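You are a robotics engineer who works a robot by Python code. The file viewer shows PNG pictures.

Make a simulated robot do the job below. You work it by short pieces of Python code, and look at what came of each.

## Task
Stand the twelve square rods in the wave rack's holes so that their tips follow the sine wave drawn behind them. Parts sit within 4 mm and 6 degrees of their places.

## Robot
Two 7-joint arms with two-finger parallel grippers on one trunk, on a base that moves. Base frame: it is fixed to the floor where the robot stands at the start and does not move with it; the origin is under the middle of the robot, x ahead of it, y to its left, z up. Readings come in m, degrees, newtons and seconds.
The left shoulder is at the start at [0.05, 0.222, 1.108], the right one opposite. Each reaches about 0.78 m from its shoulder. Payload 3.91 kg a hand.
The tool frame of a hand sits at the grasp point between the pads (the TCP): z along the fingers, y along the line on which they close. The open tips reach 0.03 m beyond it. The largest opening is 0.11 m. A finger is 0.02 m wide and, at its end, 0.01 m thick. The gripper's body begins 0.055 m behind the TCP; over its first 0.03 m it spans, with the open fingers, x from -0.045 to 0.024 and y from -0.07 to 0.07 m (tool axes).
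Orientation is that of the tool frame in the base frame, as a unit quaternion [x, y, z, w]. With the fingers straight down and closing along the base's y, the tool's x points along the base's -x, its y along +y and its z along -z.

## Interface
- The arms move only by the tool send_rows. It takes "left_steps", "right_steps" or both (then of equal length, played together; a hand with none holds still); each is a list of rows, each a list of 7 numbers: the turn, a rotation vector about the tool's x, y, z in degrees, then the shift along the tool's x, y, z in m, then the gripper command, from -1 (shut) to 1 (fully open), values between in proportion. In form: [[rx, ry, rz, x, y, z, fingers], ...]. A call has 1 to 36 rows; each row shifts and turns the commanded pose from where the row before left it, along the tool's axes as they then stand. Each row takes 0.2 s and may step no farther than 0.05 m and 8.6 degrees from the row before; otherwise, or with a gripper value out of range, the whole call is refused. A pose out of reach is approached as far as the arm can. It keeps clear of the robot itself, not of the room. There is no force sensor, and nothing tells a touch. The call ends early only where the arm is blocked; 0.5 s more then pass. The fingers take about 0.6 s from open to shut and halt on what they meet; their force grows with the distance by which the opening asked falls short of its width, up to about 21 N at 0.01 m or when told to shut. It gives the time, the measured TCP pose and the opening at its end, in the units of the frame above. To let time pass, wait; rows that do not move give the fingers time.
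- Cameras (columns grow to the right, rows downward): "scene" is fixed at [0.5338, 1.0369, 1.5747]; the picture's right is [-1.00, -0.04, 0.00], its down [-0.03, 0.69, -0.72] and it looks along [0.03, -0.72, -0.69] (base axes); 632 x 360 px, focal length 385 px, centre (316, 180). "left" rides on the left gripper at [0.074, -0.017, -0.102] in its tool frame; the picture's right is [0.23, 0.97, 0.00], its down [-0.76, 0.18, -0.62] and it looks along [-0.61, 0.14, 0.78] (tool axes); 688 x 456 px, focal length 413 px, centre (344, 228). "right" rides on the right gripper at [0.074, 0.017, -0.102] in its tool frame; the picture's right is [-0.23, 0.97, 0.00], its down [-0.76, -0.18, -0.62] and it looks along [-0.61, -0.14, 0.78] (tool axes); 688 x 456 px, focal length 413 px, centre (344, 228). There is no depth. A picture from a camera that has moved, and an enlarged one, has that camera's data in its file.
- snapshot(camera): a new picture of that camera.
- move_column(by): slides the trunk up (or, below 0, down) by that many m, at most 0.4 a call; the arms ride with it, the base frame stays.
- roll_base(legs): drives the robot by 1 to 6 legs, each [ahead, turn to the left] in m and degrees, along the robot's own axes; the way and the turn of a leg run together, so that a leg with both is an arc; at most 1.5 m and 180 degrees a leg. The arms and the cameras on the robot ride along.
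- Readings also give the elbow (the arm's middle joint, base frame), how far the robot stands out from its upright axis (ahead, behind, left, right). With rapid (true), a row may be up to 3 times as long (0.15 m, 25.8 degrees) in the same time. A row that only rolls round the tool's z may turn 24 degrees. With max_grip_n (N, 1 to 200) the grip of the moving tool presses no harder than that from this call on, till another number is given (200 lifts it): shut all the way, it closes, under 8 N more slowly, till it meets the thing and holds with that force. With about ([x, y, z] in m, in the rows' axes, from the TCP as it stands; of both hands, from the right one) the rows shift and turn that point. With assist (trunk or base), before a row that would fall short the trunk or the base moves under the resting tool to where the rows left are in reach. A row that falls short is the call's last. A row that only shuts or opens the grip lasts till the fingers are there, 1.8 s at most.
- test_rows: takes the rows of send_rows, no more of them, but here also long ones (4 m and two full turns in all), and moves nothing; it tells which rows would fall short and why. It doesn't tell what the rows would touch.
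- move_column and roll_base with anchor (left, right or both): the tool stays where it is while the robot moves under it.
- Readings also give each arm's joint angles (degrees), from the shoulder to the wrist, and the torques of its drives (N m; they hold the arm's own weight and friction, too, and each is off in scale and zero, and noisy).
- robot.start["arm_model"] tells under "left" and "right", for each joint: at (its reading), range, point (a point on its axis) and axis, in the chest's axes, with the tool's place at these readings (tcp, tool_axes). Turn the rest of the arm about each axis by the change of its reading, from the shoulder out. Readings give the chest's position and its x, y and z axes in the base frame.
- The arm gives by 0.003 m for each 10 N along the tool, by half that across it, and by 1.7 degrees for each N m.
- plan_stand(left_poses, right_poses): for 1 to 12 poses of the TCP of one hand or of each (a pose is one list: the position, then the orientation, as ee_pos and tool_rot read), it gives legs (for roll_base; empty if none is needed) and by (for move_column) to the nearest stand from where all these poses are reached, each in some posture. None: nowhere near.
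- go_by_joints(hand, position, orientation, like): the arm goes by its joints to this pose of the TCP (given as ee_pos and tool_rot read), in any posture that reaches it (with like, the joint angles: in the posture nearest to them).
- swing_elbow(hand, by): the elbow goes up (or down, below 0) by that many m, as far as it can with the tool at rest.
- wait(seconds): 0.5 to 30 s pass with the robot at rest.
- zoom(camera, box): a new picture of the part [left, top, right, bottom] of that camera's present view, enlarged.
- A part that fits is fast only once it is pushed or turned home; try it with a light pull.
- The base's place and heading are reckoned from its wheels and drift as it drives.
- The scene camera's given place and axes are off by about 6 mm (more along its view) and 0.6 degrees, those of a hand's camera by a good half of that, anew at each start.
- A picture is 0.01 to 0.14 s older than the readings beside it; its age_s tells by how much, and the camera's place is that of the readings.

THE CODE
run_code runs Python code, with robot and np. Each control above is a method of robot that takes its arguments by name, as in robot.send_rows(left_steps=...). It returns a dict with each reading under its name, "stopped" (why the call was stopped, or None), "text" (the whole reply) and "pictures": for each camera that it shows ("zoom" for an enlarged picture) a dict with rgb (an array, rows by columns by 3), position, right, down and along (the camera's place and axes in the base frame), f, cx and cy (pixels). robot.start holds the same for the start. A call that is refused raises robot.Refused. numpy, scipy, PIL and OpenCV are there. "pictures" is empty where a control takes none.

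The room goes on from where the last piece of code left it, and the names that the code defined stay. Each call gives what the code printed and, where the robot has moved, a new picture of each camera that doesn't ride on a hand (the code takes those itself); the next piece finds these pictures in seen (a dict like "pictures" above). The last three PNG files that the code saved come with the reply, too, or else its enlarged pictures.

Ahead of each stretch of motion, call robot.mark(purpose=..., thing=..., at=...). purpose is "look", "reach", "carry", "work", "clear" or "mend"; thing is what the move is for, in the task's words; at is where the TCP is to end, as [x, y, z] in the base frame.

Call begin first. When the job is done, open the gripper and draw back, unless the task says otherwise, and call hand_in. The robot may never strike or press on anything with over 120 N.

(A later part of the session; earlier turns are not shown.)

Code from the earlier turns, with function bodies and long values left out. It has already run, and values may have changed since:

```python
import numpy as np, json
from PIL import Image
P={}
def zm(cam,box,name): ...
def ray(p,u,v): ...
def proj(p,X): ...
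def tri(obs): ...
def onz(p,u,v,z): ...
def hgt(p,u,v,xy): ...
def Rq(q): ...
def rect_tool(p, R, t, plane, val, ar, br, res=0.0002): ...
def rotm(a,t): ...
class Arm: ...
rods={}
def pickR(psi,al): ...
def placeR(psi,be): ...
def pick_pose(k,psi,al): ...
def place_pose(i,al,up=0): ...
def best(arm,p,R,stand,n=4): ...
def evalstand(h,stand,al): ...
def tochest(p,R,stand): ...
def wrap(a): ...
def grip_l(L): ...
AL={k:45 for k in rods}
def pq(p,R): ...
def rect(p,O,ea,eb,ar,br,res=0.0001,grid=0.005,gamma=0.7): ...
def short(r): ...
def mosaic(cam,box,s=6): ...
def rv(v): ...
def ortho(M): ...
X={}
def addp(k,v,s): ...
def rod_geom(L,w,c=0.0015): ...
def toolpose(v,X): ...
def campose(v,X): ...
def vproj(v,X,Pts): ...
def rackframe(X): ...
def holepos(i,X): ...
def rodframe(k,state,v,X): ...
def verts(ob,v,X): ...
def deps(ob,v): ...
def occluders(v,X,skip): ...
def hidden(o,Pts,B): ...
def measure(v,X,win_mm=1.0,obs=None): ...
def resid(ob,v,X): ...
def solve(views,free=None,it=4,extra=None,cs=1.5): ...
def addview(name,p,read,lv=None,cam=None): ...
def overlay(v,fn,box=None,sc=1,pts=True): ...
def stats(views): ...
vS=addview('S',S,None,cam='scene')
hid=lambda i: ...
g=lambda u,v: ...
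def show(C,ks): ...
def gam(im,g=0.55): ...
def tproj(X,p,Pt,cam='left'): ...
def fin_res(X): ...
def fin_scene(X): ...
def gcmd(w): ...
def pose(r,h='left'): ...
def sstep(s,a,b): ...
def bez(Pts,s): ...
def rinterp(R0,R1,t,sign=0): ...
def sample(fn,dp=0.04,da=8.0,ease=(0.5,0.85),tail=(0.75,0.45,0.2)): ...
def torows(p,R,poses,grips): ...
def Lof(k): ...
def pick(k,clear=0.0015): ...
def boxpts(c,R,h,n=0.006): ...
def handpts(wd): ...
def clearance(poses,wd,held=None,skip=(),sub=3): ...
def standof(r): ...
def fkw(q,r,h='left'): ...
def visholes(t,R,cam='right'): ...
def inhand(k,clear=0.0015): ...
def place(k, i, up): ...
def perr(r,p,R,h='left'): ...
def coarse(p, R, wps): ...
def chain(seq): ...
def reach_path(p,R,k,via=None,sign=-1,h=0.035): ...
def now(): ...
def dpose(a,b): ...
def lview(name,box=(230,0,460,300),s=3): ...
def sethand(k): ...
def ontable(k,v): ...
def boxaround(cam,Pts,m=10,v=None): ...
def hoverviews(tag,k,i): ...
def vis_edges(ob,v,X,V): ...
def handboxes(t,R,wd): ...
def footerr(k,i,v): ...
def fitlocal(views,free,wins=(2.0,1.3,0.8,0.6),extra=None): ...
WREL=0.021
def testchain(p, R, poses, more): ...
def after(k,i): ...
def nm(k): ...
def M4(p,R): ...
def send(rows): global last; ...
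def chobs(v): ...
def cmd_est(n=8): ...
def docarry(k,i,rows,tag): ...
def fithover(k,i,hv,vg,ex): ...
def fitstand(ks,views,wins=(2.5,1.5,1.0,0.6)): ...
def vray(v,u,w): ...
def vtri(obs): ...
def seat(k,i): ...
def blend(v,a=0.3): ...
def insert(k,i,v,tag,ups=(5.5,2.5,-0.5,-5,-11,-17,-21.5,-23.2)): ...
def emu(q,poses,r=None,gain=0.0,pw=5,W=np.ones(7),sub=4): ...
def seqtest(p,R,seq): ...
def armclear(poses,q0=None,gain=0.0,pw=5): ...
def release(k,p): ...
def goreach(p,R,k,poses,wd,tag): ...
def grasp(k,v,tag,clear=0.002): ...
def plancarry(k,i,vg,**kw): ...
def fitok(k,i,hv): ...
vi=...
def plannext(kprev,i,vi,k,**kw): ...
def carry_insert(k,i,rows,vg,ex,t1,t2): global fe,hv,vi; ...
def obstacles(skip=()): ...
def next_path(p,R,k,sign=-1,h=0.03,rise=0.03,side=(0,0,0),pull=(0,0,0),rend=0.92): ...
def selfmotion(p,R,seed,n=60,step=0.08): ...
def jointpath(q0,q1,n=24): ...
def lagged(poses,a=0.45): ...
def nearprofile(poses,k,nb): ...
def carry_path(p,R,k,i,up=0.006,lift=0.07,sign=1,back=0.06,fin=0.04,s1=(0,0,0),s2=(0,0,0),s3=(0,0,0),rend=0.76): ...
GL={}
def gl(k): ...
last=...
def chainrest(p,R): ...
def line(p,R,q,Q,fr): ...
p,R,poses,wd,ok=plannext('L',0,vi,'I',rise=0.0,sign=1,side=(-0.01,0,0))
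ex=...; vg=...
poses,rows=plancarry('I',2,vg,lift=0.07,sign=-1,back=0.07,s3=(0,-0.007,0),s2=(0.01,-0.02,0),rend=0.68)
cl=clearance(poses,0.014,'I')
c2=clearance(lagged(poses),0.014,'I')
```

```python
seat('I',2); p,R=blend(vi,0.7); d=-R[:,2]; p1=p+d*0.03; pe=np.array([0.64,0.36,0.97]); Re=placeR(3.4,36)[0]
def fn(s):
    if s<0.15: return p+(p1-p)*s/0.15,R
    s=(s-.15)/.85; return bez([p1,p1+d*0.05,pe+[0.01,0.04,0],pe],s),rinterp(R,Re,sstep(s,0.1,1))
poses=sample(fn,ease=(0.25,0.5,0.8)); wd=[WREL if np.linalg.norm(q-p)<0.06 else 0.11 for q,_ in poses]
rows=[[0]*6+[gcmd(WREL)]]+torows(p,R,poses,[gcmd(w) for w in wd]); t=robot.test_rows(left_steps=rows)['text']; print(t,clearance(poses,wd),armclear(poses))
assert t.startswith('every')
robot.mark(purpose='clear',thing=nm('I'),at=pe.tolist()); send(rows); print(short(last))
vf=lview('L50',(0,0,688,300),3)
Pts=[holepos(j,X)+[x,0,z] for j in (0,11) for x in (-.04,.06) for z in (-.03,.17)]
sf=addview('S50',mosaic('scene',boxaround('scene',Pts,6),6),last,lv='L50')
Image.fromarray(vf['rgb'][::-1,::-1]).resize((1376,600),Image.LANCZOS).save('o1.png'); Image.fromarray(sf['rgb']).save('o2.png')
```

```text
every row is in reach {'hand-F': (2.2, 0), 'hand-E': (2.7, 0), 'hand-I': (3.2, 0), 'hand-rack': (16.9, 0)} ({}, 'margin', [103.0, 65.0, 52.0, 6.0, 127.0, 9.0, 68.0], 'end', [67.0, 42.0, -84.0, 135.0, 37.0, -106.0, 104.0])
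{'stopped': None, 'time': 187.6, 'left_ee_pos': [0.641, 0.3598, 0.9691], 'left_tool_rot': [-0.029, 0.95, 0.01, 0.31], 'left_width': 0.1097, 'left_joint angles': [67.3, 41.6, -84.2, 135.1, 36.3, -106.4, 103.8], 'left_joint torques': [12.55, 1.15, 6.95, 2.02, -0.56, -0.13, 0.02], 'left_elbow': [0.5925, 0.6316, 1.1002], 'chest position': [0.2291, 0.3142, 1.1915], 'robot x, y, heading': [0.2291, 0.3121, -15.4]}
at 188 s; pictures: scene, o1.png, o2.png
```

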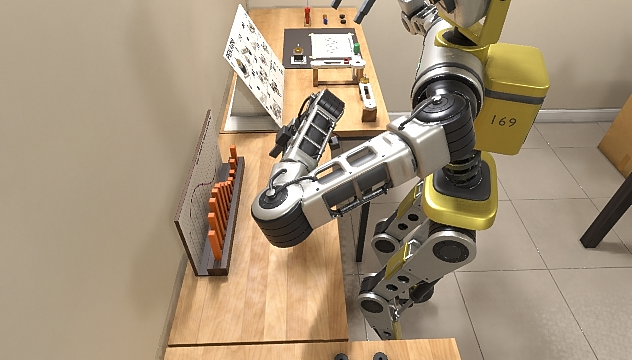

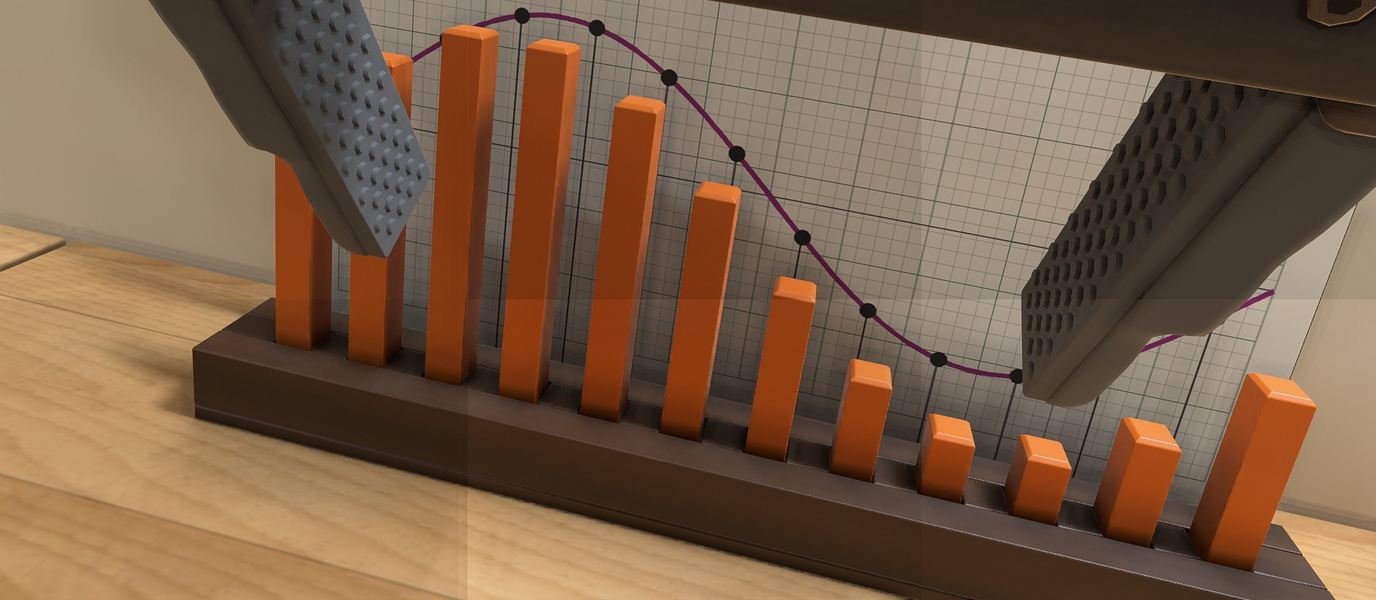

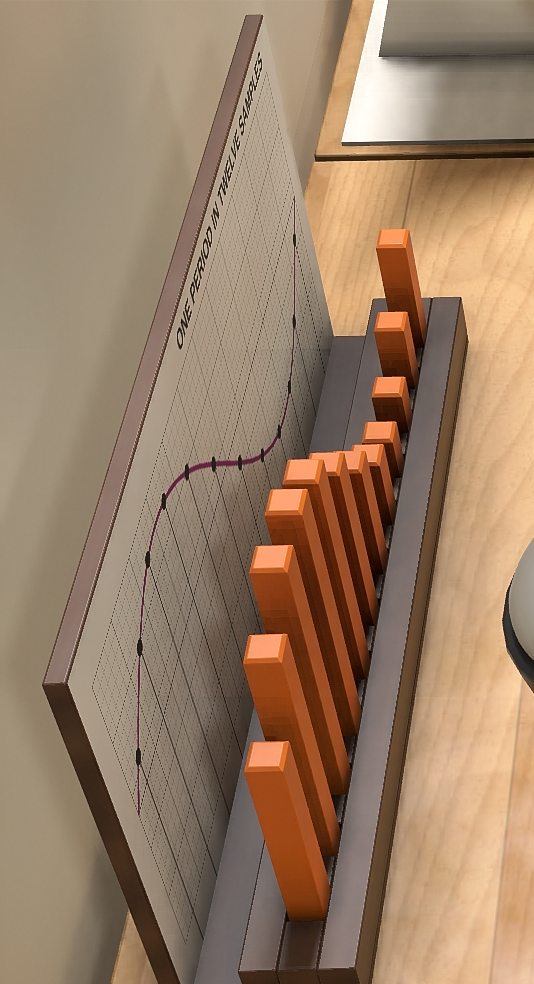

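```python
vf['skip']=list(rods); fitlocal([vf],['nL50'])
ks=sorted(rods,key=lambda k:rods[k]['hole']); vv,C=fitstand(ks,[vf,sf],wins=(1.5,1.0,0.7,0.6)); stats(vv)
o,Rr=rackframe(X); xb=(Rr.T@(np.array([0.8338,0.2325,0.867])-o))[0]
for k,(u,w) in zip(ks,[(150,798),(152,690),(160,602),(176,543),(199,514),(226,506),(252,504),(274,497),(291,474),(301,429),(306,363),(306,281)]):
    a,d=vray(vS,u,w); D_=a+d*((o+Rr[:,0]*xb-a)@Rr[:,0])/(d@Rr[:,0]); c,Q=rodframe(k,'rack',None,X); tip=c+Q[:,0]*Lof(k)/2; e=Rr.T@(tip-holepos(rods[k]['hole'],X))
    print('hole',rods[k]['hole']+1,k,'tip-dot z %.1f mm'%((tip[2]-D_[2])*1000),'tip off axis',(e[:2]*1000).round(1),'lean %.1f'%np.degrees(np.arccos(Q[2,0])))
overlay(vv[0],'o1.png',sc=0.66,pts=False)
a=P['scene']['rgb']; b=robot.snapshot(camera='scene')['pictures']['scene']['rgb']
Image.fromarray(np.hstack([a[0:140,210:400],b[0:140,210:400]])).resize((1330,490),Image.BICUBIC).save('o2.png')
sf['skip']=list(rods); measure(sf,X,1.5); stats([sf])
```

```text
L50 224 med|r| mm 0.052 p90 0.15
S50 220 med|r| mm 0.035 p90 0.14
hole 1 L tip-dot z 0.4 mm tip off axis [-0.3 -1. ] lean 0.3
hole 2 E tip-dot z 1.4 mm tip off axis [ 0.4 -0.1] lean 0.1
hole 3 I tip-dot z 1.8 mm tip off axis [ 0.5 -0.7] lean 0.1
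hole 4 F tip-dot z 1.7 mm tip off axis [-0.3  0.1] lean 0.1
hole 5 B tip-dot z 1.7 mm tip off axis [ 0.5 -0.6] lean 0.1
hole 6 G tip-dot z 2.0 mm tip off axis [0.5 0.1] lean 0.1
hole 7 J tip-dot z 1.4 mm tip off axis [ 0.2 -0.2] lean 0.1
hole 8 C tip-dot z 0.6 mm tip off axis [0.1 0.1] lean 0.1
hole 9 D tip-dot z 0.9 mm tip off axis [0.2 0.3] lean 0.2
hole 10 A tip-dot z 0.3 mm tip off axis [-0.1 -0.2] lean 0.3
hole 11 K tip-dot z 0.8 mm tip off axis [0.4 0.2] lean 0.2
hole 12 H tip-dot z 0.2 mm tip off axis [-0.4 -0.6] lean 0.1
S50 19 med|r| mm 0.377 p90 0.53
at 188 s; pictures: o1.png, o2.png
```

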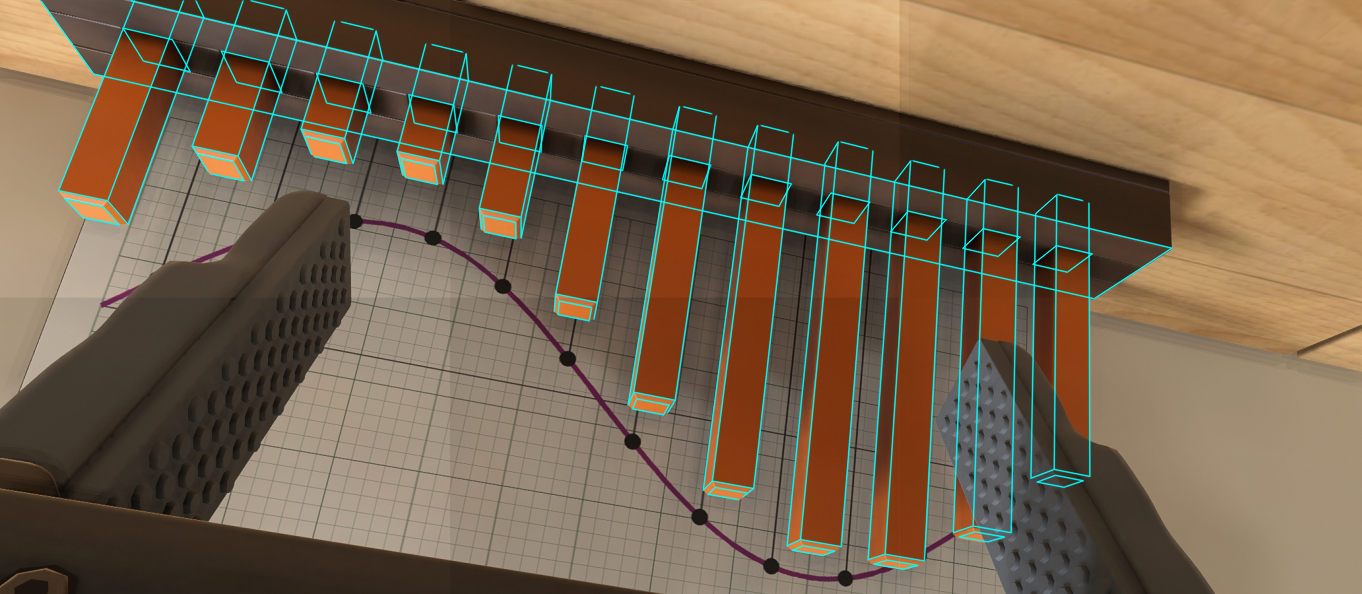

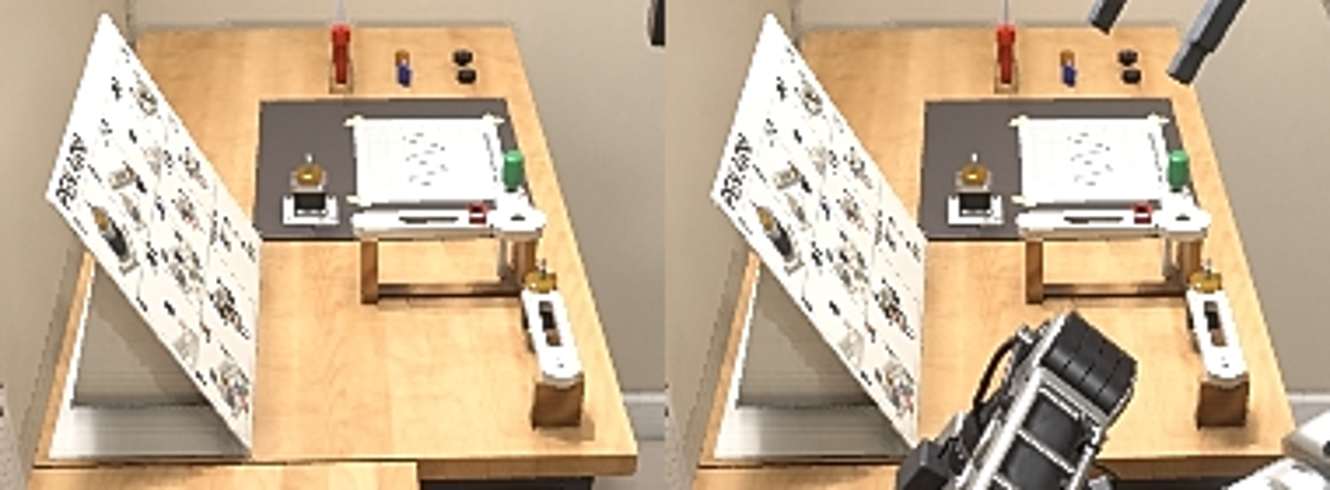

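Request:
hand_in()

```text
Handed in.
```

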